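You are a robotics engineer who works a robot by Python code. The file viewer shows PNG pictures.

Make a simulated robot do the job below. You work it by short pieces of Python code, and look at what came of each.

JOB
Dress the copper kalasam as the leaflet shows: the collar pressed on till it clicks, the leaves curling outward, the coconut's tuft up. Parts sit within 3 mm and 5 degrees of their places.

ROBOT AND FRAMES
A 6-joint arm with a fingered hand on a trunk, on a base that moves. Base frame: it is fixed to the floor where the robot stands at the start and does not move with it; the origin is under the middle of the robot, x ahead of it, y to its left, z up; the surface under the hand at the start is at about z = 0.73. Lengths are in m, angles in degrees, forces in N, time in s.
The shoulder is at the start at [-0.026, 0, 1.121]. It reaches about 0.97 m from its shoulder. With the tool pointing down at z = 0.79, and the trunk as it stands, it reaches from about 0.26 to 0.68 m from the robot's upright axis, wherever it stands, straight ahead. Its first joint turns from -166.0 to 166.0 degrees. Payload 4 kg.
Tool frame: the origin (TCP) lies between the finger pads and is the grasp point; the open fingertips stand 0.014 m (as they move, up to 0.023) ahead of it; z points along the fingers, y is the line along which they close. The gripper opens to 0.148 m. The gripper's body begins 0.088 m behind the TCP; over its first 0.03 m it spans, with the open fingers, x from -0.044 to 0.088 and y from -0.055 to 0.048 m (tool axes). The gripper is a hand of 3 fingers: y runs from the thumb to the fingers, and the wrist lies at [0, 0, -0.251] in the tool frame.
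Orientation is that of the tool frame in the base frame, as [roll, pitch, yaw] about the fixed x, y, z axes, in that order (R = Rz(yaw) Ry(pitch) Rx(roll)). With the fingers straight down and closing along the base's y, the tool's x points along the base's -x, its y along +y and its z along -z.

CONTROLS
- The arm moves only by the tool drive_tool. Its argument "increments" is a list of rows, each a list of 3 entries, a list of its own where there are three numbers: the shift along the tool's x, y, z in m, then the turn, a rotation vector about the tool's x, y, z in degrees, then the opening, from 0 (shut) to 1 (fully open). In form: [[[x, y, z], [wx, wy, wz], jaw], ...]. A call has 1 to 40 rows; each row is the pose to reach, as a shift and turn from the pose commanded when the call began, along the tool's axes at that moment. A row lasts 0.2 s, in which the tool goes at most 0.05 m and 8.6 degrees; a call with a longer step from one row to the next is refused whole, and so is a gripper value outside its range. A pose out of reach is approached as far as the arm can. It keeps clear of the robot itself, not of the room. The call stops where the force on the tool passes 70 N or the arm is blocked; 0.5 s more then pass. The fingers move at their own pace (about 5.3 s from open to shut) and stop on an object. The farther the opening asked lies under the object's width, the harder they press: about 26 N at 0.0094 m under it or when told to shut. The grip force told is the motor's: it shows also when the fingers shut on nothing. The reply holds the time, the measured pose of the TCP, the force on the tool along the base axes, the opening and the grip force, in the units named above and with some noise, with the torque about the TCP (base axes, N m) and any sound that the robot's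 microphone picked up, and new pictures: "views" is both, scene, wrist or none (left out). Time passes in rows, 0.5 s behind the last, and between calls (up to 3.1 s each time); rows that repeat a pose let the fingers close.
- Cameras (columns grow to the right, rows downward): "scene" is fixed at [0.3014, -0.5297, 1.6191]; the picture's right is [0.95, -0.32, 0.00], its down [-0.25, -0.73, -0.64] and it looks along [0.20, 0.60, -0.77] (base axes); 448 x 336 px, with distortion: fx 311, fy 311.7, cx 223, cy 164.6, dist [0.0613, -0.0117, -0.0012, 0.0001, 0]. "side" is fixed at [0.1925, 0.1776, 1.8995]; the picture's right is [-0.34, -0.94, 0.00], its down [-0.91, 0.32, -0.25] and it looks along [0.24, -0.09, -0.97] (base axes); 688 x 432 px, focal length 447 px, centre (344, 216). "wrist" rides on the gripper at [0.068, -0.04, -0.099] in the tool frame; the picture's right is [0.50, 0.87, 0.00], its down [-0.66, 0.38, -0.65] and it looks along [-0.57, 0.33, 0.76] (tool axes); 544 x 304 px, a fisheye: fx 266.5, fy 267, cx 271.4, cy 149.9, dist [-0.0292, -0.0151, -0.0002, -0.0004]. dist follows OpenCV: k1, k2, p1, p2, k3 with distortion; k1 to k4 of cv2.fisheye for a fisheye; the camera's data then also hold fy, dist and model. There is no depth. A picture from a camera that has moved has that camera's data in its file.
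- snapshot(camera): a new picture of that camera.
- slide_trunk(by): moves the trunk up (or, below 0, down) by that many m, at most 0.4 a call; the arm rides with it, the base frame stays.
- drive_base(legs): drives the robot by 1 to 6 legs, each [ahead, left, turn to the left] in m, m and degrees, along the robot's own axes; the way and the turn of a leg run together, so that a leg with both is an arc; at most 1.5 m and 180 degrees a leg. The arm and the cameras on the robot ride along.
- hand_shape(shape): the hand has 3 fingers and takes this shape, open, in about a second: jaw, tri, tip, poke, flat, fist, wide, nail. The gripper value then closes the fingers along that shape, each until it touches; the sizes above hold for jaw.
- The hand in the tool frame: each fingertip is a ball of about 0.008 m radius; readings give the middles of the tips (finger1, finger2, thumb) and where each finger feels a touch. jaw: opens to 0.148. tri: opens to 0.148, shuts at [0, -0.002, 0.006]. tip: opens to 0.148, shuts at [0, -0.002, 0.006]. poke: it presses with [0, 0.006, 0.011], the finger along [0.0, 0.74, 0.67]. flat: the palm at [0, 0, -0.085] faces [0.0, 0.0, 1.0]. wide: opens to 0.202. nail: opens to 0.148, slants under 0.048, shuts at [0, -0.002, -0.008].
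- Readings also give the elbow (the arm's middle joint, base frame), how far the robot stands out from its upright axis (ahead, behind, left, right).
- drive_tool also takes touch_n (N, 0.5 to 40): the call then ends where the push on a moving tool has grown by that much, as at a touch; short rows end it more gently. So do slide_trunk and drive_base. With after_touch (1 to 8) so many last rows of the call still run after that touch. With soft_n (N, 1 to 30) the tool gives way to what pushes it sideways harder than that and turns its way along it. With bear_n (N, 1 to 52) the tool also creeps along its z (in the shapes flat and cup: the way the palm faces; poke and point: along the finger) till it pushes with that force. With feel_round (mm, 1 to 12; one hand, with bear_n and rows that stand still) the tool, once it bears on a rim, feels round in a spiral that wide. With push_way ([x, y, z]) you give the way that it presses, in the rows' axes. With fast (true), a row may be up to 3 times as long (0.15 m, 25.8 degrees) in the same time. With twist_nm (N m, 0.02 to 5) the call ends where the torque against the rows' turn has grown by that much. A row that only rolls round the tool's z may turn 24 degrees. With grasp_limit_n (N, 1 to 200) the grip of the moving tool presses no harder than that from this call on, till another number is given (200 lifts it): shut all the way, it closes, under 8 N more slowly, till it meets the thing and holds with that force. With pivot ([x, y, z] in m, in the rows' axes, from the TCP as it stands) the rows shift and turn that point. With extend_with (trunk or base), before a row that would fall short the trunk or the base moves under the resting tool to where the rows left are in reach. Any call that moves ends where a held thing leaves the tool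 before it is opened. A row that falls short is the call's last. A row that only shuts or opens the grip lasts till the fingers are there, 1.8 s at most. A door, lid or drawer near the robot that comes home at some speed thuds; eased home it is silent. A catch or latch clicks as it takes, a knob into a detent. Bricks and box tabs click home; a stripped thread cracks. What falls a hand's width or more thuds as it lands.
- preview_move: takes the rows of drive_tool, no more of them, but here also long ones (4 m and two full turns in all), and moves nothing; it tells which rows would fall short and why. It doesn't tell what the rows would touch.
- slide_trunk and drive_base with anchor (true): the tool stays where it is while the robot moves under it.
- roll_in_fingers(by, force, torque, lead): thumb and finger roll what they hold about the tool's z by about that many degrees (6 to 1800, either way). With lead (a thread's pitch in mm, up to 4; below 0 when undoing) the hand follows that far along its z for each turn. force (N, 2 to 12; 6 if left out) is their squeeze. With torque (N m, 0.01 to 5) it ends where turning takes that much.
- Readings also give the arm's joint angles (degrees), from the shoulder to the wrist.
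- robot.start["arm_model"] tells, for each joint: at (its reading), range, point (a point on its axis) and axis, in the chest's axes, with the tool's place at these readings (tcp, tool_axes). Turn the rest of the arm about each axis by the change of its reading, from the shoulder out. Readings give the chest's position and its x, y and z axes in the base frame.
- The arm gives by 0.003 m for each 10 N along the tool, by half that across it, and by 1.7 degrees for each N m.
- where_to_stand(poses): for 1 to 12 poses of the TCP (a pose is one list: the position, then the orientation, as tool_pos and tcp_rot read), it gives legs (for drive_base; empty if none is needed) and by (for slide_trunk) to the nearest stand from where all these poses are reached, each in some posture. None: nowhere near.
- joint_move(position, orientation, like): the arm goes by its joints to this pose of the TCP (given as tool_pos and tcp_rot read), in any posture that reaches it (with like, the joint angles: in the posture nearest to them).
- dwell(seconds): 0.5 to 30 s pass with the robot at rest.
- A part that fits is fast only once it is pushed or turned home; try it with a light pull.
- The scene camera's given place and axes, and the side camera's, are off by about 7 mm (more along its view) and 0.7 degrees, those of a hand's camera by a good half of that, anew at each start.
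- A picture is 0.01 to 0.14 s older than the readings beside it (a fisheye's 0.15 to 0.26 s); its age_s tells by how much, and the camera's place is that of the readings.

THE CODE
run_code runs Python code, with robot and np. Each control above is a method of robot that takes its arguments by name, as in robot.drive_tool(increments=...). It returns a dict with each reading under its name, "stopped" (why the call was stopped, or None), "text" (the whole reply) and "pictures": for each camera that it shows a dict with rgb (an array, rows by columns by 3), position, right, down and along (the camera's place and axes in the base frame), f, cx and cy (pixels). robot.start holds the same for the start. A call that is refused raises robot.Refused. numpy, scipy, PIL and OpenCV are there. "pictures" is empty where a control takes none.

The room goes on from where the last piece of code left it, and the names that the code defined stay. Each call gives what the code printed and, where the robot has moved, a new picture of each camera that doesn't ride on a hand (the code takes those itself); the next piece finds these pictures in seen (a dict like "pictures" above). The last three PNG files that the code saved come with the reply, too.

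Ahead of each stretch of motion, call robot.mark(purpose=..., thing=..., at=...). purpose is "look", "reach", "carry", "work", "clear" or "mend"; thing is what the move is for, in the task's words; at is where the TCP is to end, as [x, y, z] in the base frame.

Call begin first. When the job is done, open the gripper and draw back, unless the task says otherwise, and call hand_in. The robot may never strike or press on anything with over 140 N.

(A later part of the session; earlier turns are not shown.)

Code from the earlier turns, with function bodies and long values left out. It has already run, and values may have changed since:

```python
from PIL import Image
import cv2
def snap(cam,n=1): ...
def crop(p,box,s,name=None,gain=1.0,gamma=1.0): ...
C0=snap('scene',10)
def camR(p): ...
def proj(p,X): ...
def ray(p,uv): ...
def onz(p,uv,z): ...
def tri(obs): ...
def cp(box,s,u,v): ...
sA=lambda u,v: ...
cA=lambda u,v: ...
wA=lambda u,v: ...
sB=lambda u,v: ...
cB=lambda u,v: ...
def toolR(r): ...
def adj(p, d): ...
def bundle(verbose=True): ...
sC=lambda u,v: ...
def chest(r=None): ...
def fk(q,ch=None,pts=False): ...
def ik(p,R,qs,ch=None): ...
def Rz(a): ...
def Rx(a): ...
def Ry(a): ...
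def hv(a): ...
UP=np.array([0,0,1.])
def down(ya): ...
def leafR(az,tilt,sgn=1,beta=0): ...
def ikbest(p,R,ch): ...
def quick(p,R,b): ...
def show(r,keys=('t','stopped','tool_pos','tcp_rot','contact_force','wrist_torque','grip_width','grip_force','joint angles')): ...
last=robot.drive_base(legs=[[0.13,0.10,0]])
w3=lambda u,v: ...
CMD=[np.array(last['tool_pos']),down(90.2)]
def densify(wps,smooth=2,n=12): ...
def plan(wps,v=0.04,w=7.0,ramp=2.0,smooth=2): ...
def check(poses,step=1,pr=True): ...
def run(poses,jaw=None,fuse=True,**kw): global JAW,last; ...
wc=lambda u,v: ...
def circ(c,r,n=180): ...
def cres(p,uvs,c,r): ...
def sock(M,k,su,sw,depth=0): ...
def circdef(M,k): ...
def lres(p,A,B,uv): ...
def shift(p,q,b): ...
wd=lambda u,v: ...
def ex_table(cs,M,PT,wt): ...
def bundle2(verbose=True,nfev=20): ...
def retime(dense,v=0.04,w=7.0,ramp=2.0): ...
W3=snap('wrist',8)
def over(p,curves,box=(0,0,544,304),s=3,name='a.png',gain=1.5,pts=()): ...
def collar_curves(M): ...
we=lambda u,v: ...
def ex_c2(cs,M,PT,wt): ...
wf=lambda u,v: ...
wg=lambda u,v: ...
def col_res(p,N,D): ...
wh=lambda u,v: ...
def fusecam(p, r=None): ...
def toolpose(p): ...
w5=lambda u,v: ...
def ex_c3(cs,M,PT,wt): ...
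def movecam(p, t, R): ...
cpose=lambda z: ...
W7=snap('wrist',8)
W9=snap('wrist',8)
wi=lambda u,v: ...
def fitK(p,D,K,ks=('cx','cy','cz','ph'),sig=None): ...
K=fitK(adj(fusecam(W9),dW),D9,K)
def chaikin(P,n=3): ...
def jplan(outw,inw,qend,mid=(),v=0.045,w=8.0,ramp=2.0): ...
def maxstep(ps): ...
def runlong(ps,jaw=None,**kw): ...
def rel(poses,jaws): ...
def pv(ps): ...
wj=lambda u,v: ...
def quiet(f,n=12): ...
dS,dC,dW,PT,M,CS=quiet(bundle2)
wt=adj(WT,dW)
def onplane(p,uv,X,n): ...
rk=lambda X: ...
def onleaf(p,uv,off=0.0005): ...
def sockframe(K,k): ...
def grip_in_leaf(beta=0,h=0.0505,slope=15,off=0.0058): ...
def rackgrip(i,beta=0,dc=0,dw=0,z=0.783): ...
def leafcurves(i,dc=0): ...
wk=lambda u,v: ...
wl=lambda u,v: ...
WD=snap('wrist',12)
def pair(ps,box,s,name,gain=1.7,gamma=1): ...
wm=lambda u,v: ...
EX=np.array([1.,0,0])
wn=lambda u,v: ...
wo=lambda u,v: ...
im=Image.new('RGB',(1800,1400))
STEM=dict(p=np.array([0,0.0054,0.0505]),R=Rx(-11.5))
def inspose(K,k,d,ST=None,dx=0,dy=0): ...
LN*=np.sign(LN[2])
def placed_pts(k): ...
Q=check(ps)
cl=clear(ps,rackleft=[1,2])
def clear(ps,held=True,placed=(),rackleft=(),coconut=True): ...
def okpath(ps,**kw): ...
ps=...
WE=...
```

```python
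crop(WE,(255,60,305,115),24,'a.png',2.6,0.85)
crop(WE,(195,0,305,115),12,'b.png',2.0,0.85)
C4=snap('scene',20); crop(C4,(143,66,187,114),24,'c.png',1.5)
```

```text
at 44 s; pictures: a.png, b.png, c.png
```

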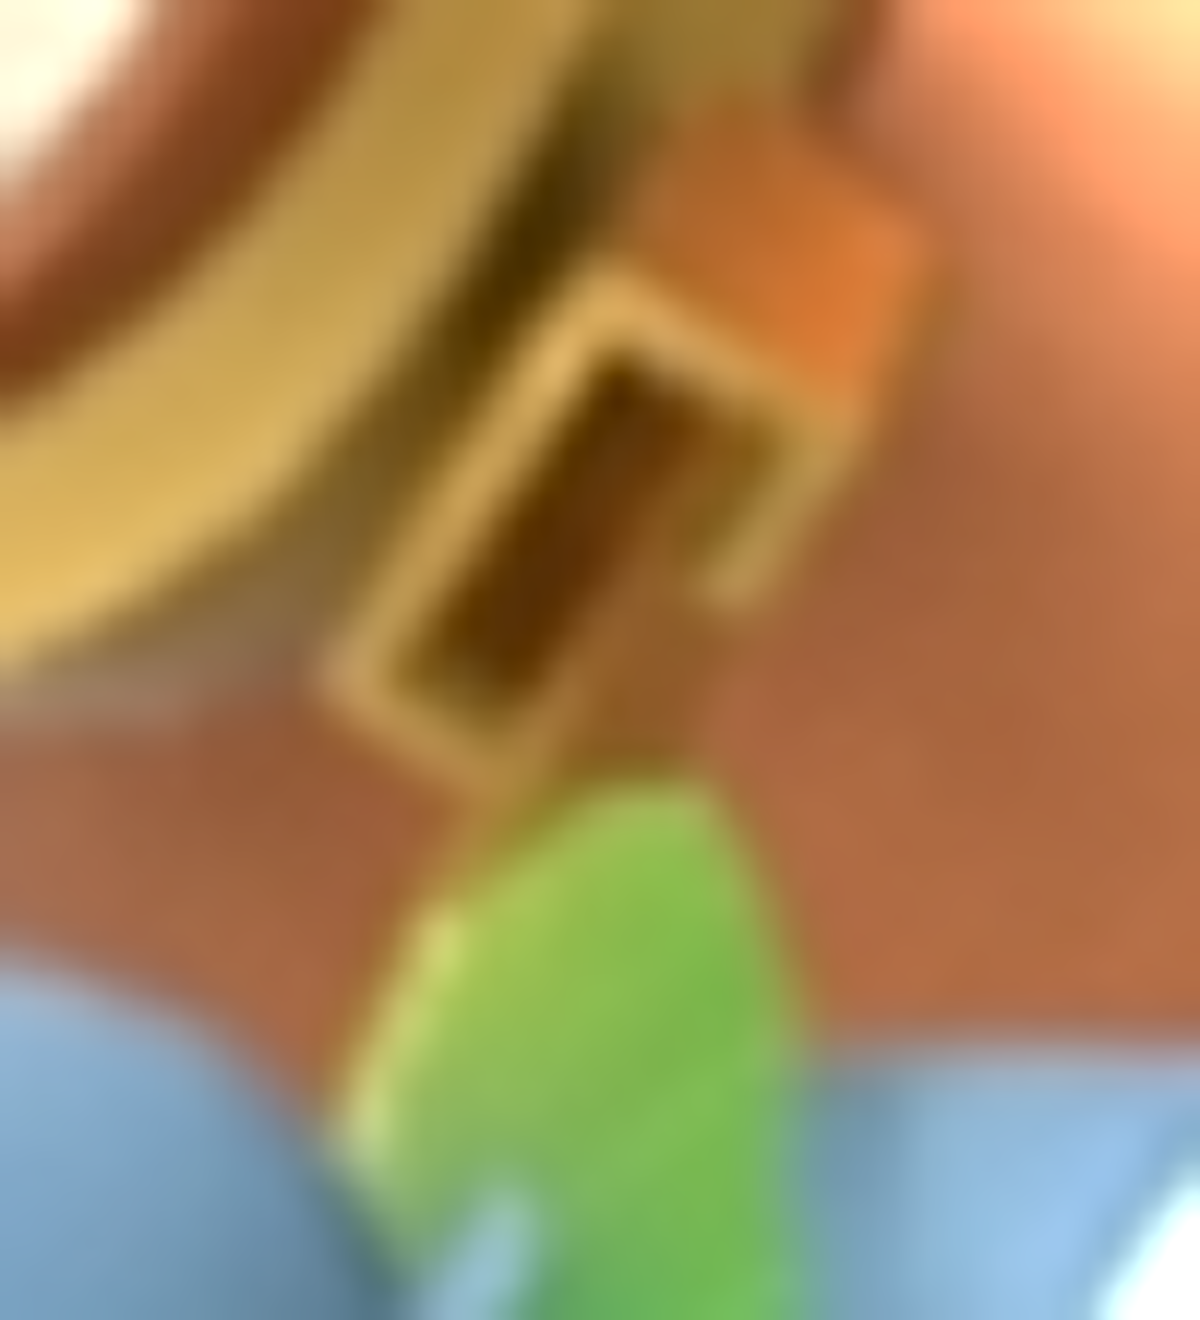

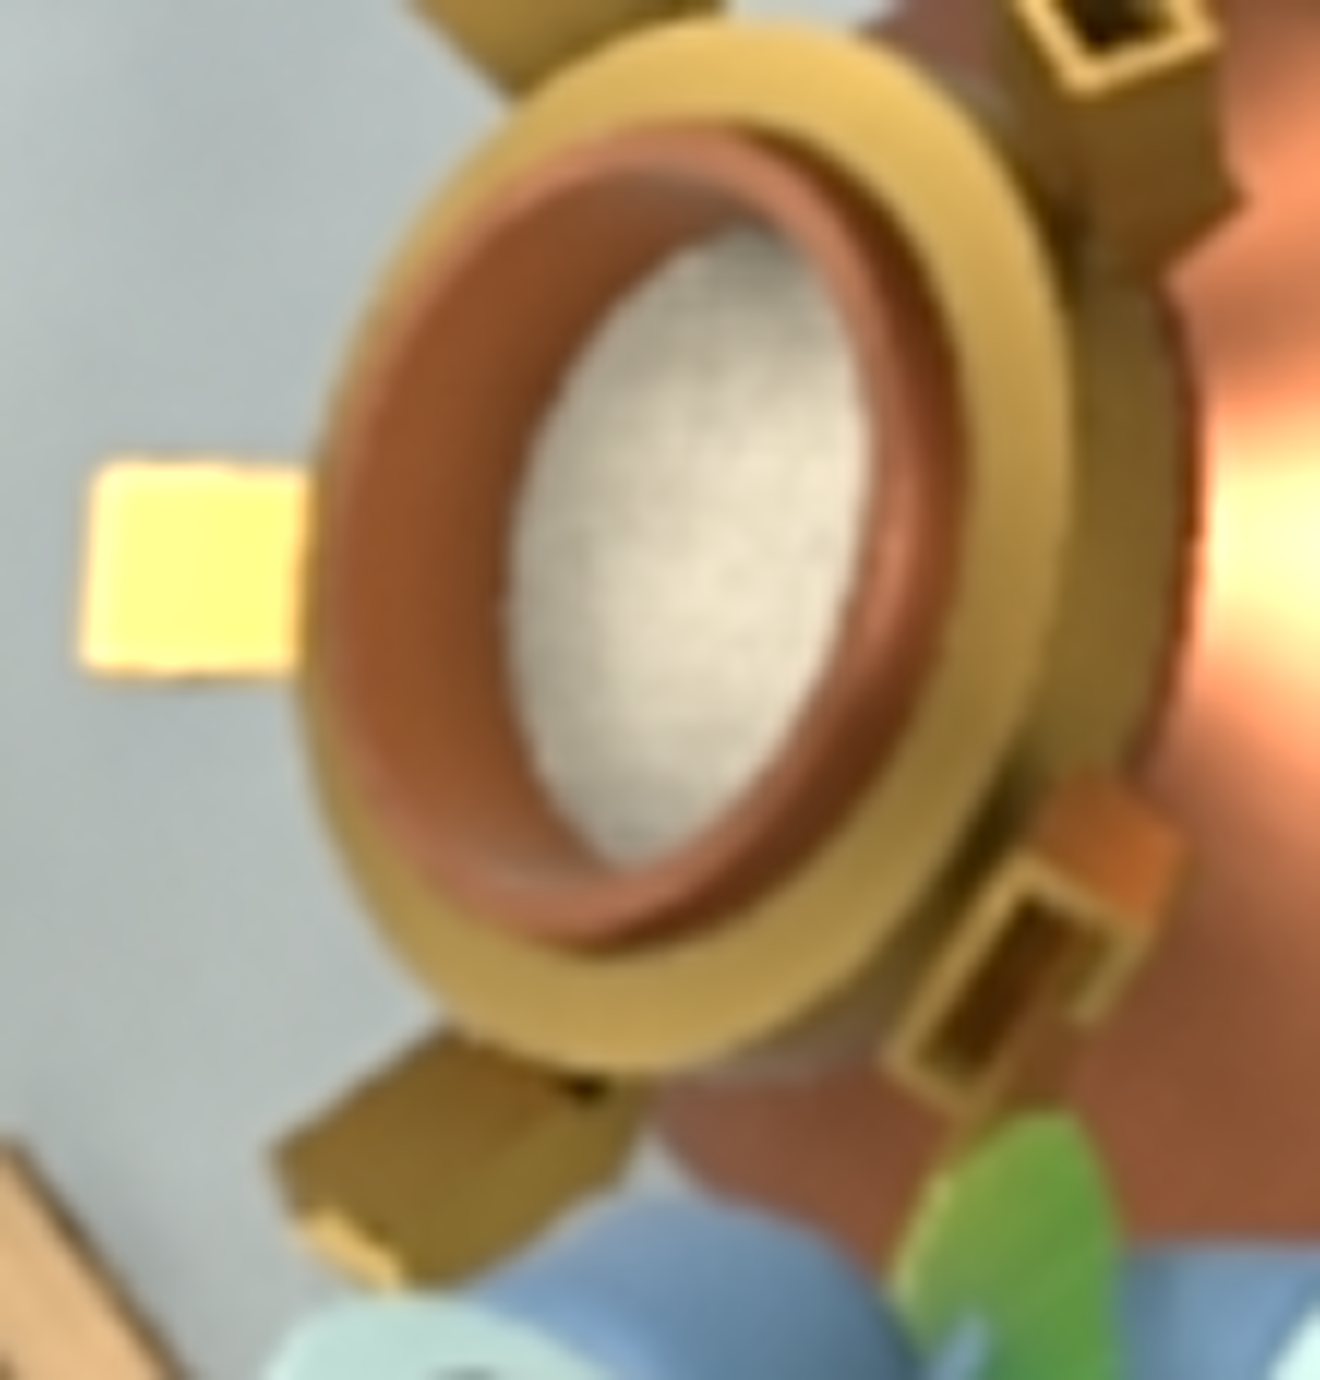

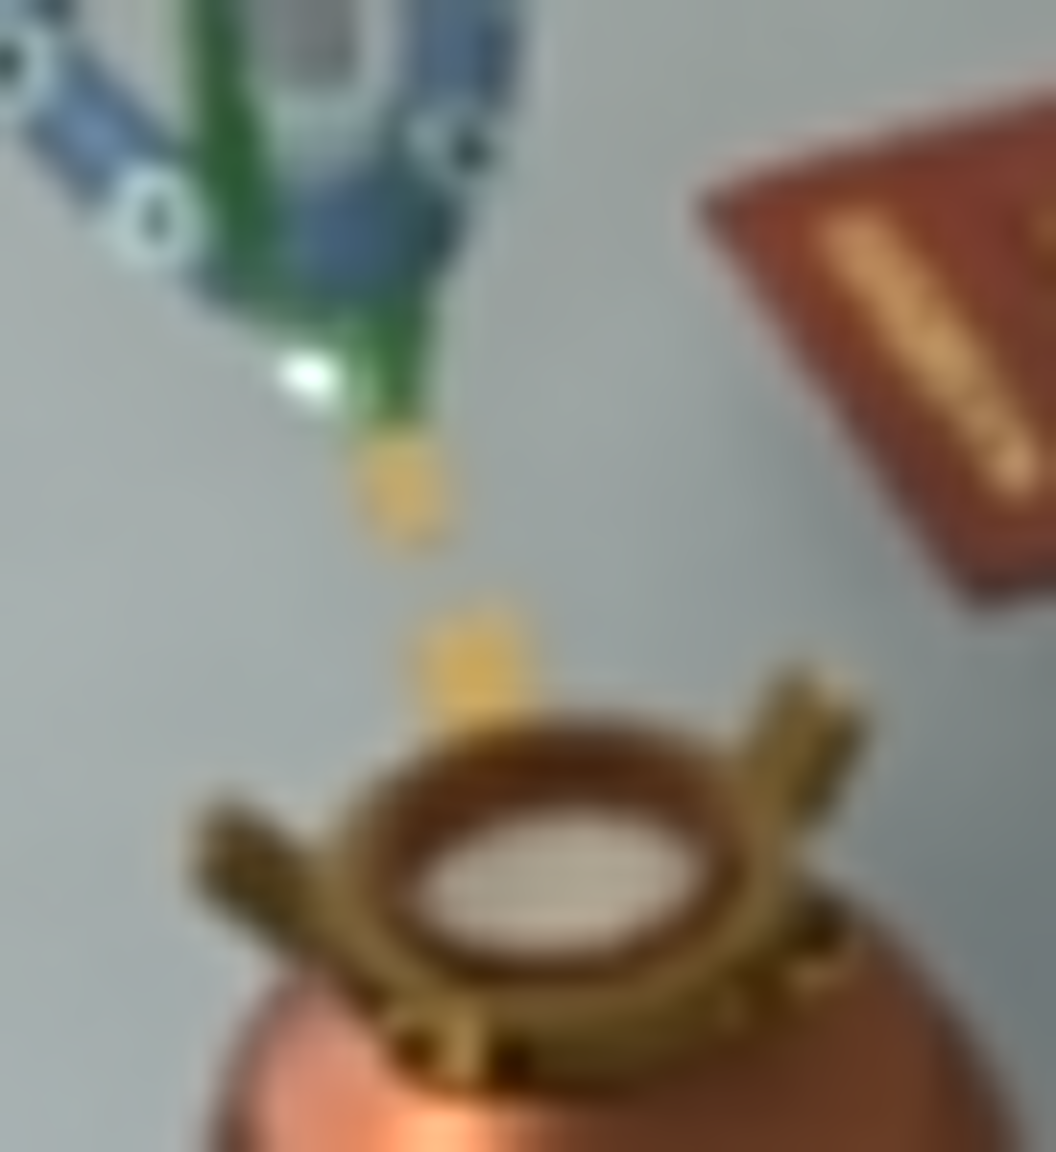

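```python
wp=lambda u,v:cp((255,60),24,u,v); wq=lambda u,v:cp((195,0),12,u,v)
DE=dict(pts=[(1,-1,1,wp(603,248)),(1,1,1,wp(875,422)),(1,-1,-1,wp(308,685)),(2,-1,-1,wq(1080,96)),(2,1,-1,wq(1222,40)),(0,-1,-1,wq(262,1156)),(4,-1,-1,wq(94,462)),(4,-1,1,wq(80,670))],
 ci=[('co',[wq(*q) for q in [(750,16),(620,42),(480,148),(370,300),(315,465),(294,680),(330,870),(420,1000),(620,1074),(790,1015),(930,870),(1040,660),(1075,450),(1050,240),(950,85)]]),('ci',[wq(*q) for q in [(600,958),(750,895),(880,750),(970,470),(925,250),(800,130)]])])
pE=adj(fusecam(WE),dW); KE=fitK(pE,DE,K)
pt,Rt=toolpose(fusecam(WE)); o,Rs=sockframe(KE,1)
print('stem end in socket frame',Rs.T@(pt+Rt@STEM['p']-o))
Cc=adj(C0,dC)
yel=C4['rgbf'][...,0]-C4['rgbf'][...,2]
np.set_printoptions(linewidth=200)
print(np.arange(154,170)); 
for v in range(82,98): print(v,yel[v,154:170].round(0).astype(int))
bg=np.median(yel[86:92,150:156])
for v in list(range(85,89))+list(range(92,96)):
    u=np.arange(155,168); w_=np.clip(yel[v,u]-bg,0,None); uc=(w_*u).sum()/w_.sum()
    yo=(Rs.T@(pt+Rt@STEM['p']-o))[1]-0.0015 if v<90 else -K['ht']
    X=onplane(Cc,(uc,v),o+Rs[:,1]*yo,Rs[:,1]); print(v,round(uc,2),w_.sum().round(0),Rs.T@(X-o))
```

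```text
{'cx': 0.4096, 'cy': 0.398, 'cz': 0.8543, 'ph': 21.6664} rms 0.92 max 2.2
stem end in socket frame [ 0.0021  0.0001 -0.0141]
[154 155 156 157 158 159 160 161 162 163 164 165 166 167 168 169]
82 [-7 -7 -7 -2  4  6  3 -1 -4 -4 -5 -5 -5 -5 -5 -5]
83 [-6 -6 -4  3 14 20 14  4 -2 -4 -5 -4 -5 -5 -5 -5]
84 [-5 -5 -2 11 29 38 30 13  1 -4 -5 -5 -5 -5 -5 -5]
85 [-5 -5  0 15 38 52 44 22  5 -3 -5 -5 -5 -5 -5 -5]
86 [-6 -5 -1 14 37 54 49 28  8 -2 -5 -5 -5 -5 -5 -5]
87 [-6 -5 -2  8 28 45 44 26  7 -2 -4 -5 -5 -5 -5 -5]
88 [-5 -5 -4  2 15 28 28 16  4 -3 -4 -5 -5 -5 -5 -5]
89 [-5 -6 -5 -3  3  9 10  5  0 -1 -2 -4 -5 -5 -6 -5]
90 [-6 -6 -6 -5 -3  0  2  4  6  8  5 -1 -4 -5 -5 -5]
91 [-6 -6 -6 -5 -4  1  9 18 25 27 19  5 -3 -5 -5 -5]
92 [-6 -6 -6 -5 -2  7 23 40 51 50 33 12 -1 -5 -5 -5]
93 [-6 -6 -6 -5 -1 10 32 56 68 64 44 18  2 -4 -4 -5]
94 [-6 -6 -6 -5 -2 10 32 57 71 68 49 25  7  1  0 -1]
95 [-6 -6 -6 -6 -3  6 26 50 64 64 50 31 17 11  9  8]
96 [-6 -6 -6 -5 -2  6 22 42 54 55 47 36 27 24 23 22]
97 [-5 -5 -4 -2  3 12 24 38 46 47 43 38 34 33 33 34]
85 159.27 222.0 [ 0.004  -0.0014 -0.0271]
86 159.39 234.0 [ 0.0046 -0.0014 -0.0235]
87 159.53 200.0 [ 0.0051 -0.0014 -0.0199]
88 159.69 133.0 [ 0.0056 -0.0014 -0.0163]
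92 162.19 265.0 [ 0.001  -0.0043 -0.0001]
93 162.21 345.0 [ 0.0019 -0.0043  0.0034]
94 162.43 373.0 [ 0.0021 -0.0043  0.0071]
95 162.8 372.0 [ 0.0018 -0.0043  0.011 ]
at 44 s; pictures: none, as the robot has not moved
```

```python
for uv in [wp(680,592),wp(630,560),wp(735,625),wp(700,760),wp(565,690)]: print(onplane(wt,uv,EX*0.0053,EX),onplane(wt,uv,UP*0.0505,UP))
STEM['p']=np.array([0.0004,0.0063,0.0502])
def stemcurves(pt,Rt,ST=None):
    ST=ST or STEM; f=lambda x,y,z:pt+Rt@(ST['p']+ST['R']@np.array([x*.0049,y*.0015,-z]))
    return [np.array([f(1,-1,.018),f(1,-1,0),f(1,1,0),f(1,1,.018)]),np.array([f(1,-1,0),f(-1,-1,0),f(-1,1,0),f(1,1,0)])]
def servo(W,Kf,k,d,dx=0,dy=0):
    # target for the command such that the seen relation changes by the wanted amount
    pt,Rt=toolpose(fusecam(W)); p,R=inspose(Kf,k,d,dx=dx,dy=dy)
    return CMD[0]+(p-pt),R@Rt.T@CMD[1]
tg=servo(WE,KE,1,-0.003)
run(plan([tg],v=0.005,ramp=1.2))
WF=snap('wrist',12); WF['r']=last
def sockview(W,Kf,k,name='a.png'):
    pt,Rt=toolpose(fusecam(W)); o,Rs=sockframe(Kf,k); print('stem end in socket frame (by readings)',Rs.T@(pt+Rt@STEM['p']-o))
    over(adj(fusecam(W),dW),collar_curves(Kf)+stemcurves(pt,Rt),(258,60,303,112),18,'t.png',2.3)
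    a=Image.open('t.png'); b=crop(W,(258,60,303,112),18,None,2.4,0.9); im=Image.new('RGB',(a.width*2,a.height)); im.paste(b,(0,0)); im.paste(a,(a.width,0)); im.save(name)
    import os; os.remove('t.png')
sv=lambda u,v:cp((258,60),18,u,v)
sockview(WF,KE,1)
C5=snap('scene',20); crop(C5,(143,72,187,114),20,'c.png',1.5)
```

```text
[0.0053 0.0057 0.047 ] [0.0039 0.0068 0.0505]
[0.0053 0.0043 0.0474] [0.004  0.0052 0.0505]
[0.0053 0.0073 0.0468] [0.0038 0.0085 0.0505]
[0.0053 0.0059 0.0383] [-0.0001  0.0097  0.0505]
[0.0053 0.0022 0.0384] [-0.      0.0057  0.0505]
t 45.5 stop None pos [0.4052 0.4853 0.901 ] err mm [-0.6 -0.7 -1.5] deg [0.09 0.26 0.28] F [-0.5, -0.7, -0.7] T [0.01, -0.02, -0.04] w 0.0027 gf 10.3
    fingertips: [[0.0056, 0.0067, 0.0036], [-0.0063, 0.0063, 0.0043], [0.0, -0.0087, 0.0067]]
    touch: [[0.0042, 0.0017, 0.0048], [-0.0041, 0.0016, 0.0054], [0.0, -0.0033, 0.0058]]
    joint angles: [-62.9, 59.6, 0.0, 66.2, -28.1, 96.7, -19.7]
    joints allow a turn about the tool's z of: [190.0, -150.0]
stem end in socket frame (by readings) [-0.0004  0.0006 -0.0024]
at 46 s; pictures: scene, side, a.png, c.png
```

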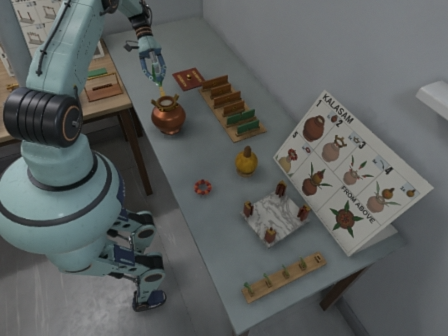

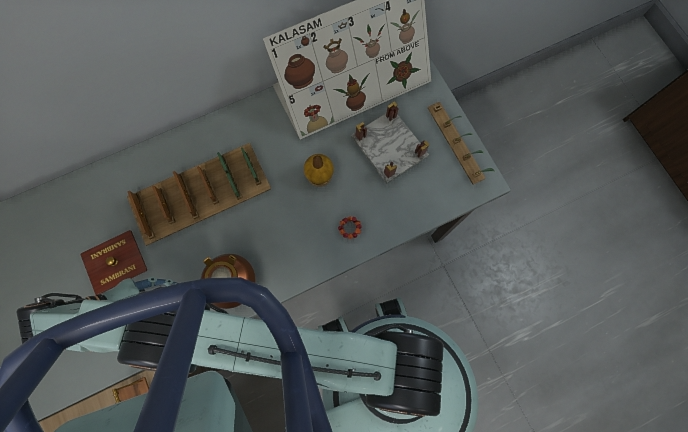

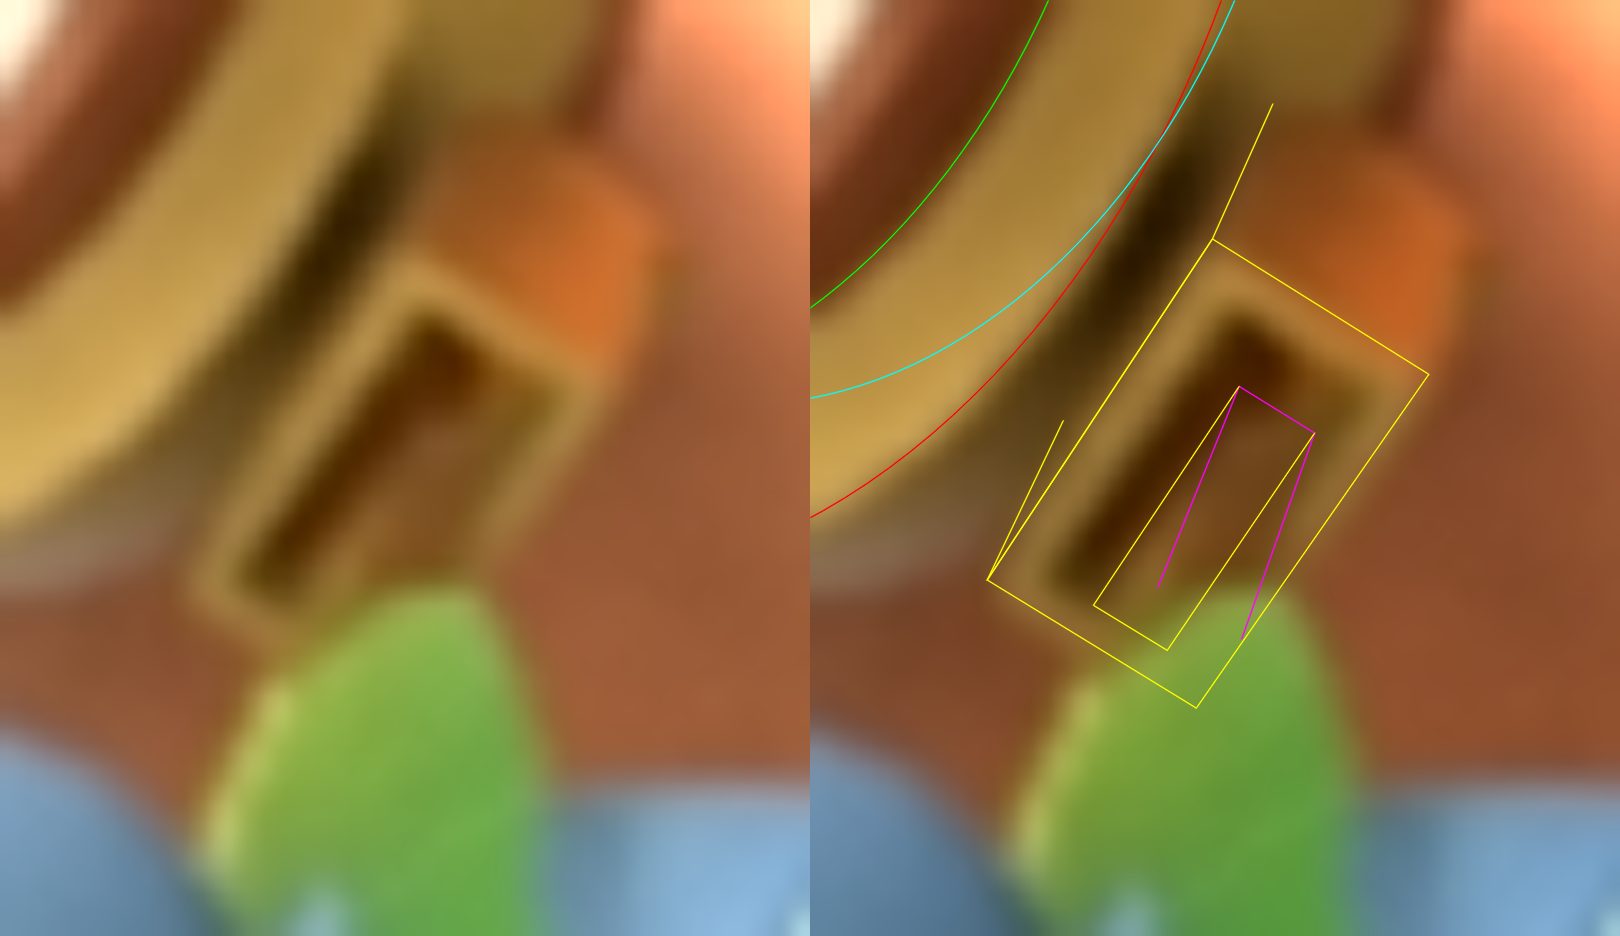

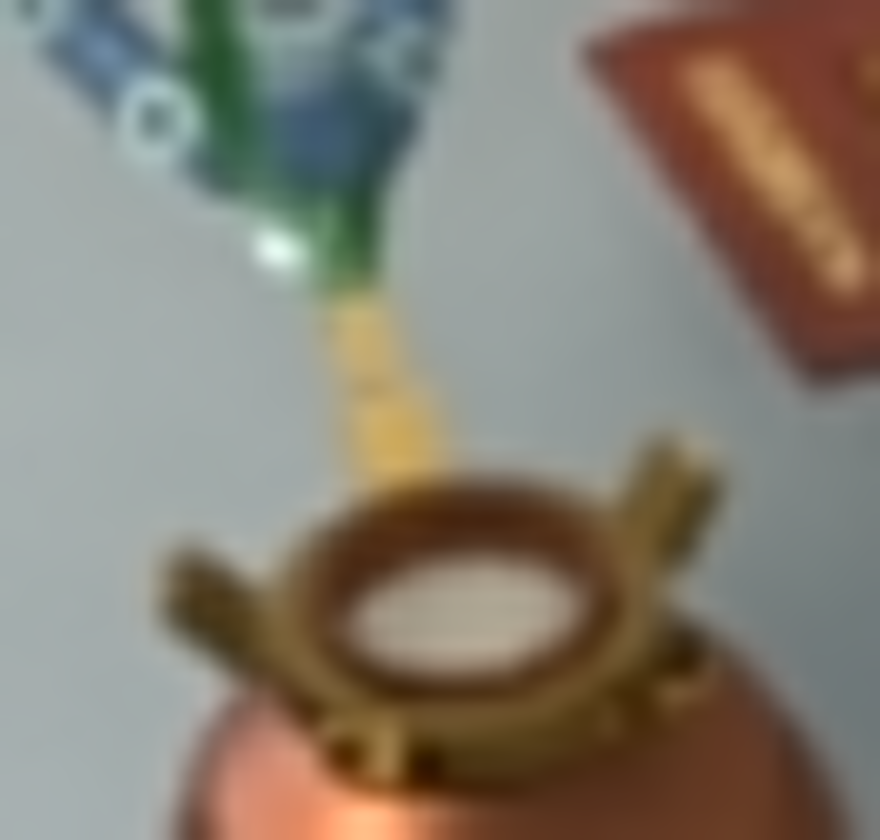

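```python
yel=C5['rgbf'][...,0]-C5['rgbf'][...,2]; bg=np.median(yel[88:93,150:156])
for v in list(range(87,91))+list(range(93,95)):
    u=np.arange(155,168); w_=np.clip(yel[v,u]-bg,0,None); uc=(w_*u).sum()/w_.sum()
    X=onplane(Cc,(uc,v),o+Rs[:,1]*(-.0013 if v<91 else -K['ht']),Rs[:,1]); print(v,round(uc,2),w_.sum().round(0),Rs.T@(X-o))
def along(k,Kf,ds,dx=0,dy=0):
    o,Rs=sockframe(Kf,k); return [(CMD[0]+Rs@np.array([dx,dy,d]),CMD[1].copy()) for d in ds]
run(along(1,KE,np.arange(1,7)*0.002),touch_n=2.0,fuse=False)
WG=snap('wrist',12); WG['r']=last
sockview(WG,KE,1)
pair([WF,WG],(230,40,320,280),5,'b.png')
```

```text
87 160.57 180.0 [ 0.0014 -0.0013 -0.019 ]
88 160.67 222.0 [ 0.002  -0.0013 -0.0155]
89 160.89 236.0 [ 0.0022 -0.0013 -0.0118]
90 161.27 237.0 [ 0.0019 -0.0013 -0.008 ]
93 162.19 369.0 [ 0.002  -0.0043  0.0034]
94 162.44 389.0 [ 0.0021 -0.0043  0.0071]
t 47.2 stop None pos [0.4052 0.4771 0.8927] err mm [-0.8 -1.3  0.3] deg [0.05 0.16 0.27] F [-0.2, -0.6, -0.1] T [0.04, 0.0, 0.01] w 0.0027 gf 10.3
    fingertips: [[0.0056, 0.0067, 0.0036], [-0.0063, 0.0063, 0.0043], [0.0, -0.0087, 0.0067]]
    touch: [[0.0045, 0.0019, 0.0051], [-0.0043, 0.0019, 0.0051], [0.0002, -0.0024, 0.006]]
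    joint angles: [-62.4, 59.5, 0.0, 68.1, -28.3, 94.9, -19.2]
    joints allow a turn about the tool's z of: [190.0, -150.0]
stem end in socket frame (by readings) [ 0.0003 -0.0003  0.0089]
at 47 s; pictures: scene, side, a.png, b.png
```

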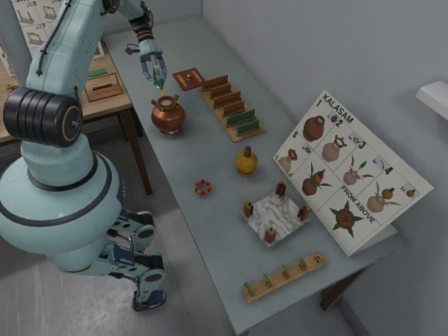

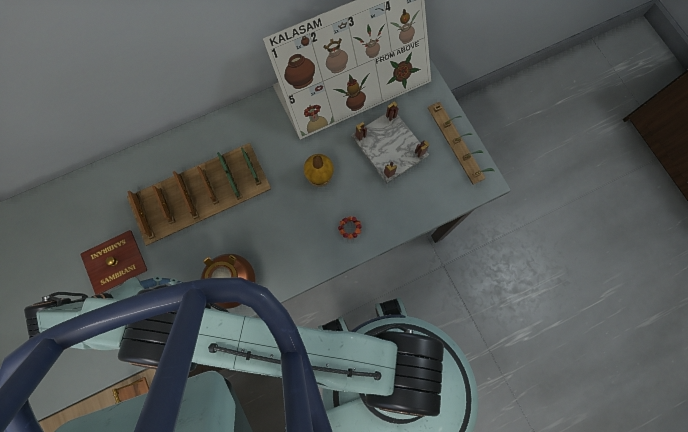

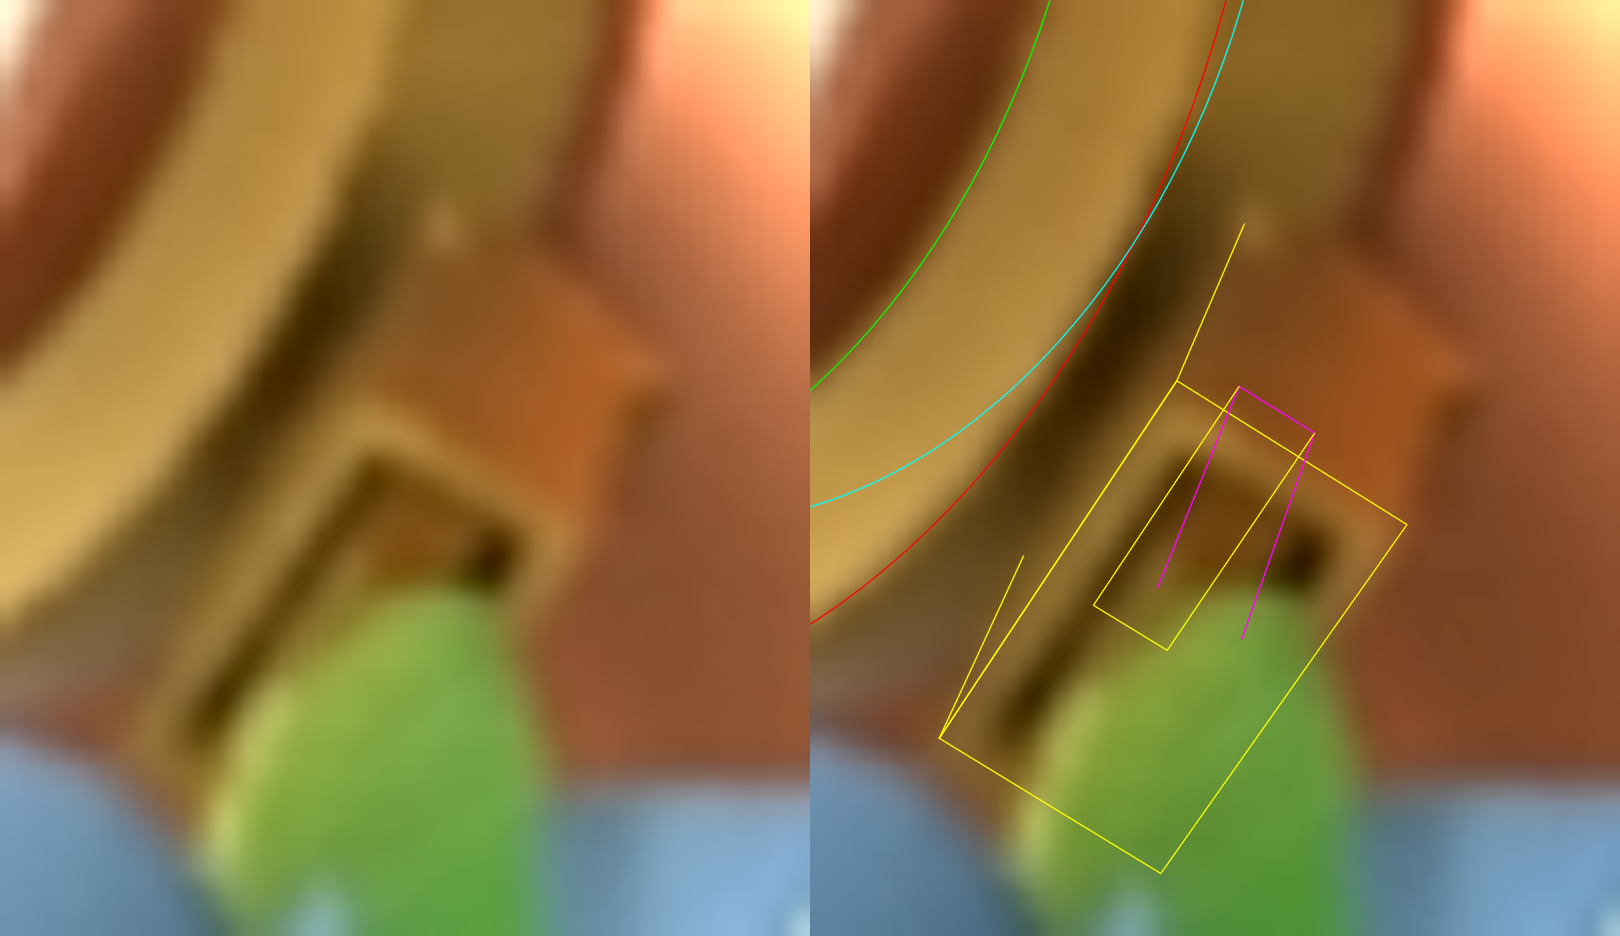

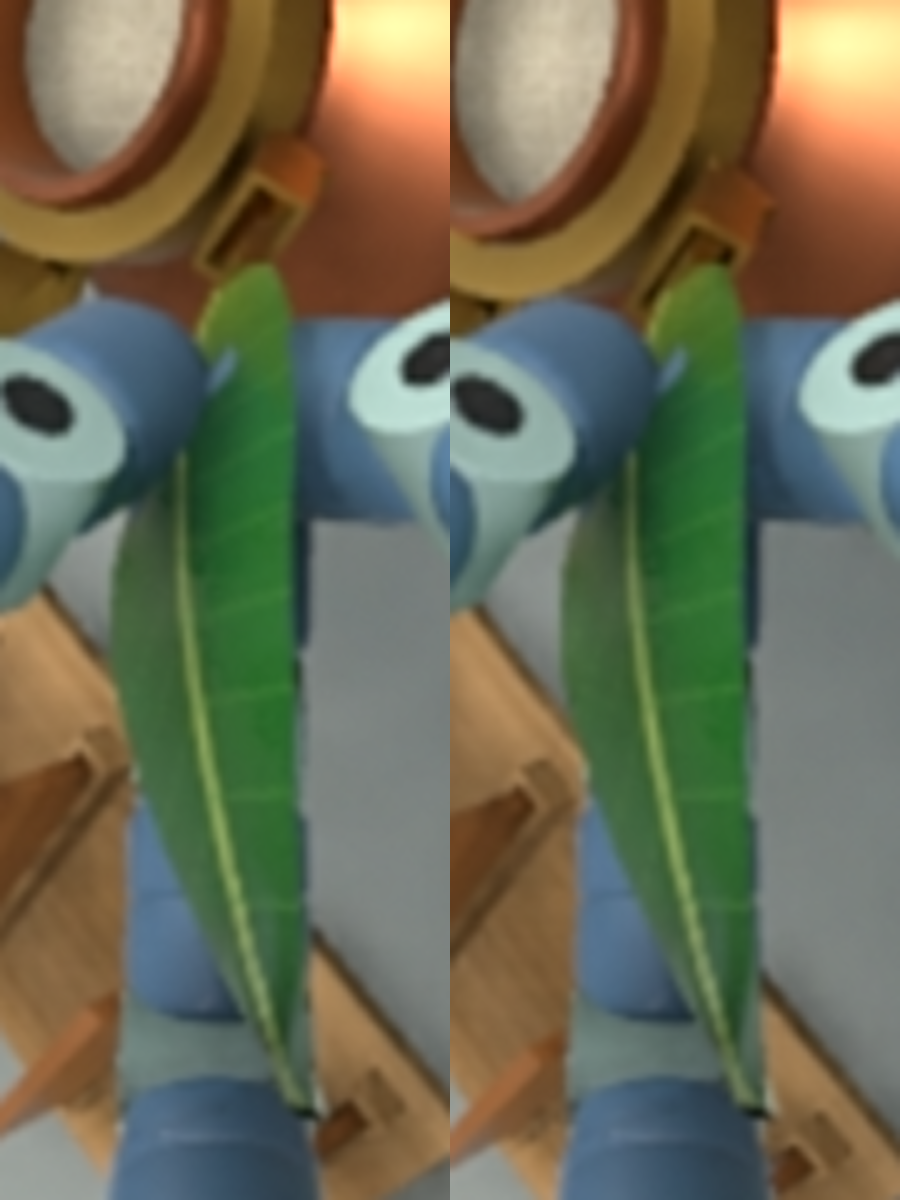

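```python
run(along(1,KE,np.arange(1,9)*0.0012),touch_n=1.8,fuse=False)
WH=snap('wrist',12); WH['r']=last
sockview(WH,KE,1); print('force in socket frame',Rs.T@last['contact_force'])
pair([WG,WH],(230,40,320,280),5,'b.png')
```

```text
t 49.0 stop stopped in row 6: the force on the tool changed by as much as was asked; the commanded pose now lies on the row's line, as far along as the tool got pos [0.4058 0.4746 0.8889] err mm [-0.6  2.1  4.1] deg [0.06 0.06 0.27] F [-0.4, -0.3, 0.1] T [0.0, 0.01, 0.03] w 0.0028 gf 9.9
    fingertips: [[0.0056, 0.0067, 0.0036], [-0.0063, 0.0063, 0.0043], [0.0, -0.0087, 0.0067]]
    touch: [[0.0039, 0.0025, 0.0052], [-0.0037, 0.0025, 0.0049], [-0.0004, -0.0032, 0.0061]]
    joint angles: [-62.3, 59.5, 0.0, 69.0, -28.4, 94.1, -18.9]
    joints allow a turn about the tool's z of: [190.0, -150.0]
    stopped in row 6: the force on the tool changed by as much as was asked; the commanded pose now lies on the row's line, as far along as the tool got
stem end in socket frame (by readings) [-0.0002 -0.0004  0.0139]
force in socket frame [ 0.4184 -0.2776  0.0889]
at 49 s; pictures: scene, side, a.png, b.png
```

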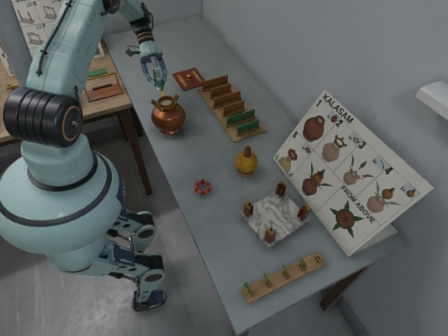

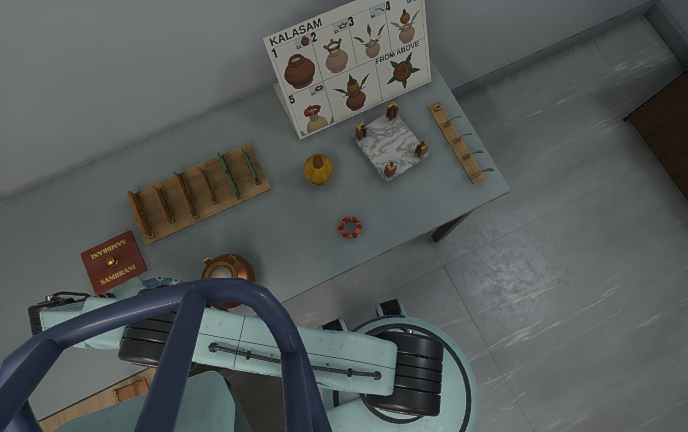

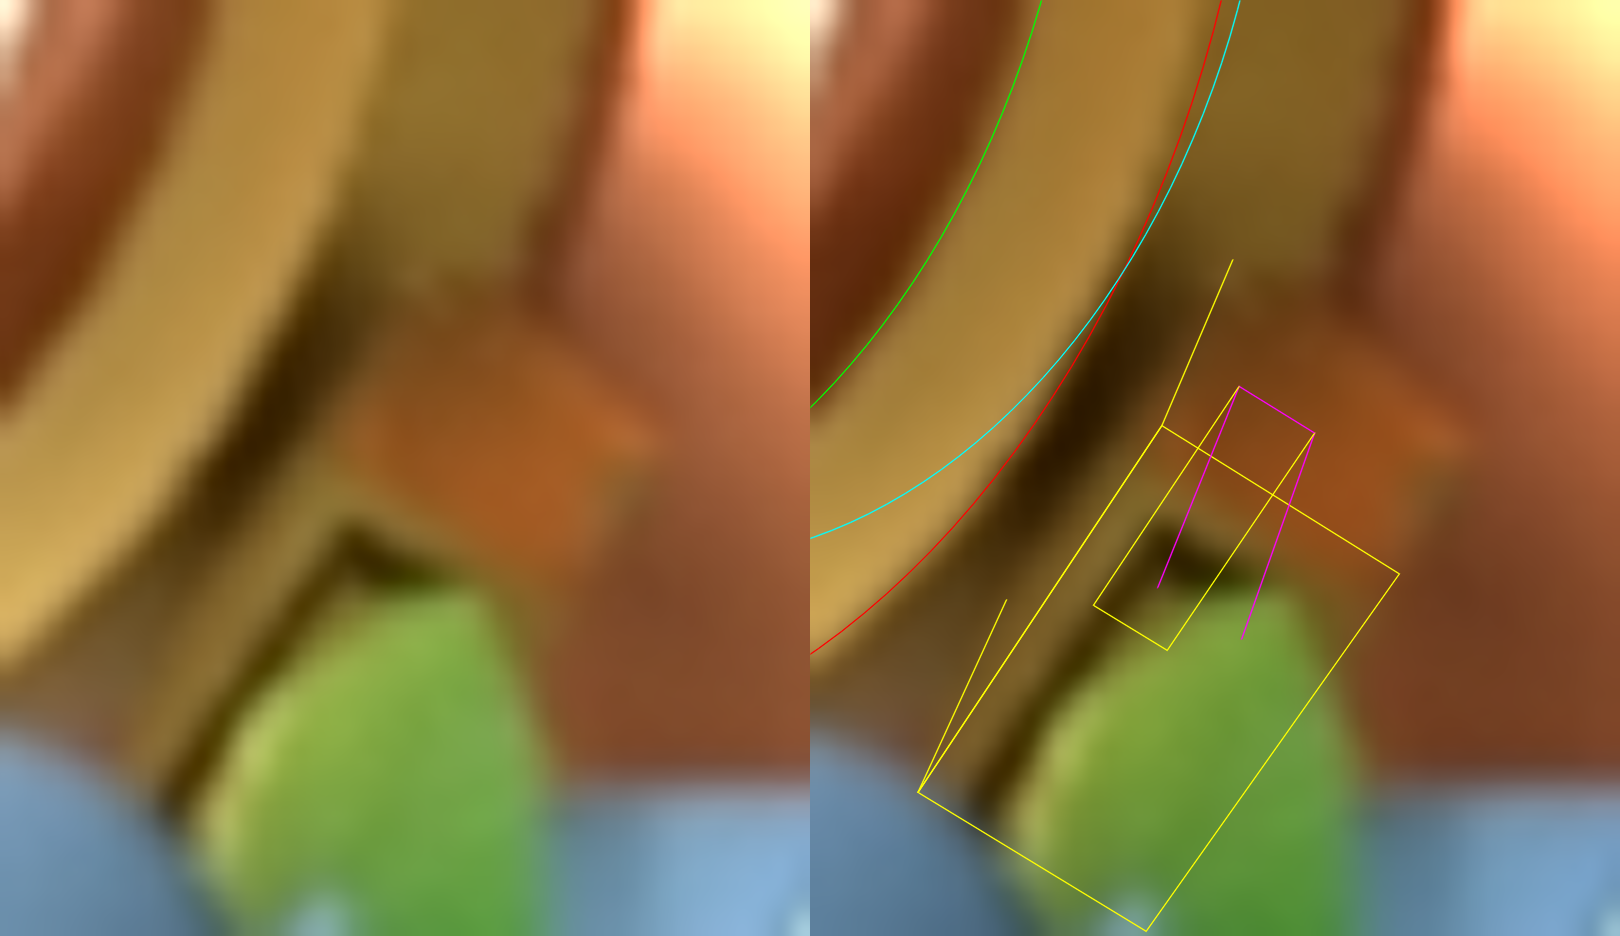

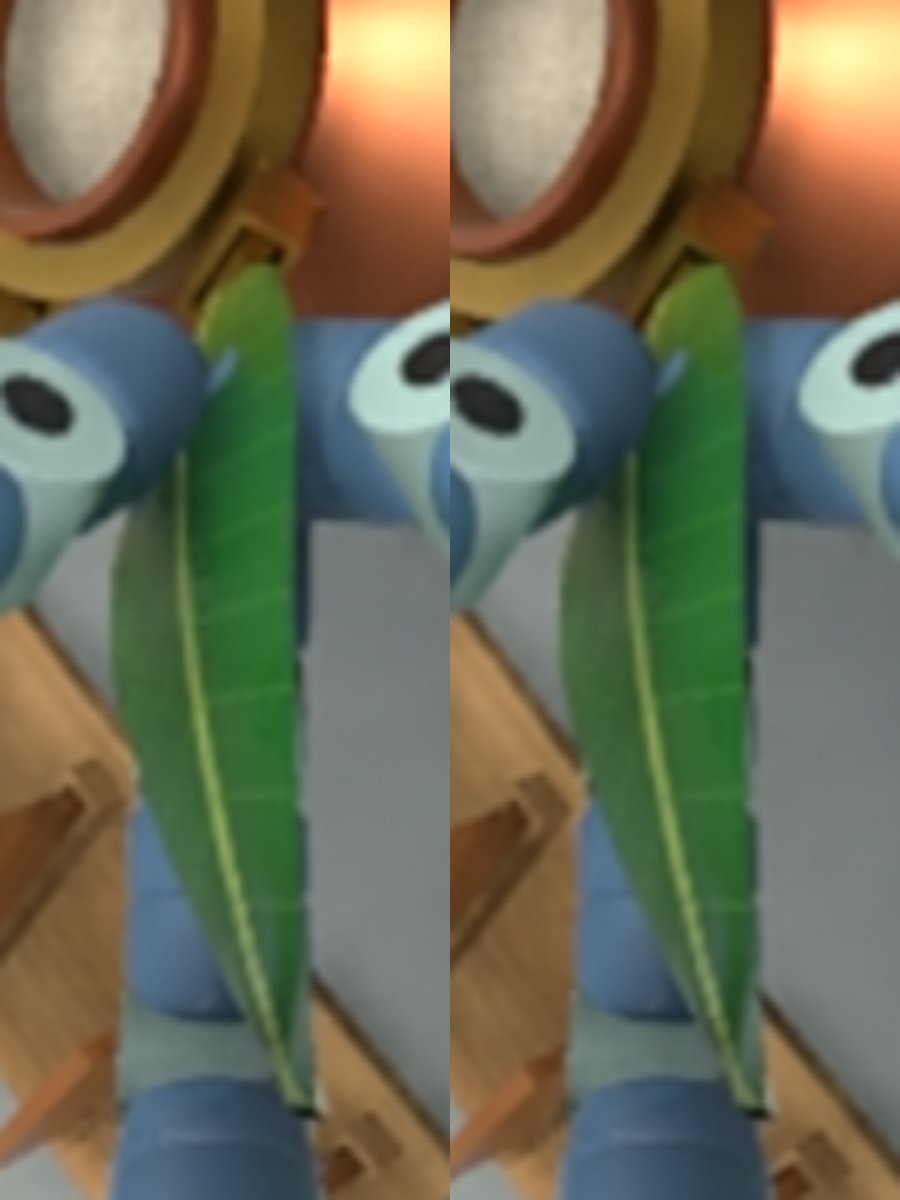

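```python
robot.mark(purpose='work',thing='leaf',at=along(1,KE,[0.001])[0][0].tolist())
run(along(1,KE,[0.001]*3),fuse=False)
WI=snap('wrist',12); WI['r']=last
print(Rs.T@last['mean force'],shift(WH,WI,(215,20,300,90)),shift(WH,WI,(250,160,295,260)),shift(WH,WI,(150,20,200,125)))
```

```text
t 49.6 stop None pos [0.406  0.4748 0.8887] err mm [0.2 0.8 0.6] deg [ 0.09  0.11 -0.  ] F [1.6, 2.6, 2.0] T [-0.03, 0.0, 0.0] w 0.0024 gf 10.2
    mean force: [0.55, 2.15, 1.5]
    fingertips: [[0.0056, 0.0067, 0.0036], [-0.0063, 0.0063, 0.0043], [0.0, -0.0087, 0.0067]]
    touch: [[0.0036, 0.0026, 0.0047], [-0.0028, 0.0017, 0.0048], [0.0004, -0.0032, 0.0056]]
    joint angles: [-62.2, 59.5, 0.0, 69.0, -28.4, 94.1, -18.9]
    joints allow a turn about the tool's z of: [190.0, -150.0]
Traceback (most recent call last):
  File "code49", line 5, in <module>
    print(Rs.T@last['mean force'],shift(WH,WI,(215,20,300,90)),shift(WH,WI,(250,160,295,260)),shift(WH,WI,(150,20,200,125)))
                                  ~~~~~^^^^^^^^^^^^^^^^^^^^^^^
  File "code14", line 6, in shift
    w=np.eye(2,3,dtype=np.float32); cc,w=cv2.findTransformECC(g(p,b),g(q,b),w,cv2.MOTION_TRANSLATION); return w[:,2]
                                                              ~^^^^^
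TypeError: 'numpy.ndarray' object is not callable
at 50 s; pictures: scene, side
```

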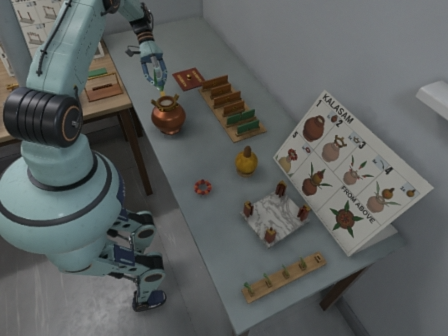

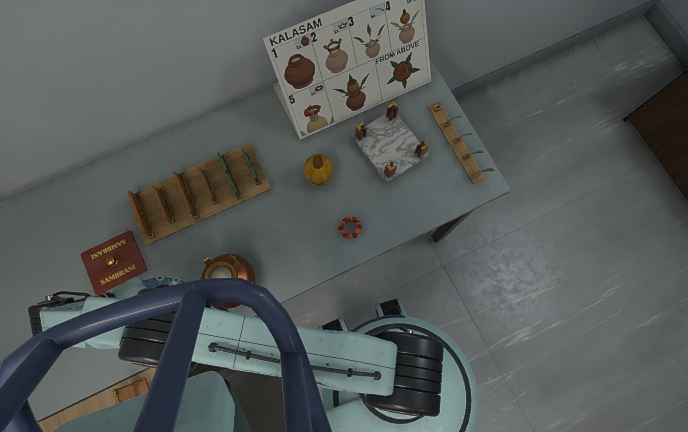

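```python
def gray(p,b): return cv2.cvtColor(p['rgbf'].astype(np.float32),cv2.COLOR_RGB2GRAY)[b[1]:b[3],b[0]:b[2]]
def shift(p,q,b):
    w=np.eye(2,3,dtype=np.float32); cc,w=cv2.findTransformECC(gray(p,b),gray(q,b),w,cv2.MOTION_TRANSLATION); return w[:,2]
print(shift(WH,WI,(215,20,300,90)),shift(WH,WI,(250,160,295,260)),shift(WH,WI,(150,20,200,125)))
back=(CMD[0]-CMD[1][:,2]*0.08,CMD[1].copy())
ps=plan([back],v=0.022,ramp=1.5); Q=check(ps)
if Q[:,8].min()>1 and pv(ps):
    robot.mark(purpose='clear',thing='leaf',at=back[0].tolist())
    run([tuple(CMD)]+ps,0.35)
    WJ=snap('wrist',12); WJ['r']=last
    over(adj(fusecam(WJ),dW),collar_curves(KE),(150,0,380,170),6)
```

```text
[ 0.1356 -0.2379] [-0.3911  0.2407] [-0.0657 -0.0962]
rows 6 max err 0.0 min margin 6.9 max dq [1. 2. 0. 6. 0. 4. 1.] end [-65.  64.   0.  50. -28. 108. -23.] min|q6| 95.0
every row is in reach
fingertips at the last pose, as now bent (base frame): [[0.395, 0.535, 0.933], [0.407, 0.535, 0.932], [0.401, 0.525, 0.942]]
t 51.9 stop None pos [0.3994 0.5351 0.9399] err mm [-2.1  0.8 -0.6] deg [ 0.09  0.11 -0.  ] F [0.2, 0.1, 0.3] T [0.02, -0.03, 0.0] w 0.0526 gf 0.1
    fingertips: [[0.0289, 0.0173, 0.0058], [-0.0293, 0.0172, 0.0059], [0.0005, -0.0334, 0.0056]]
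    joint angles: [-65.4, 64.3, 0.0, 49.7, -27.6, 108.2, -23.4]
    joints allow a turn about the tool's z of: [190.0, -140.0]
at 52 s; pictures: scene, side, a.png
```

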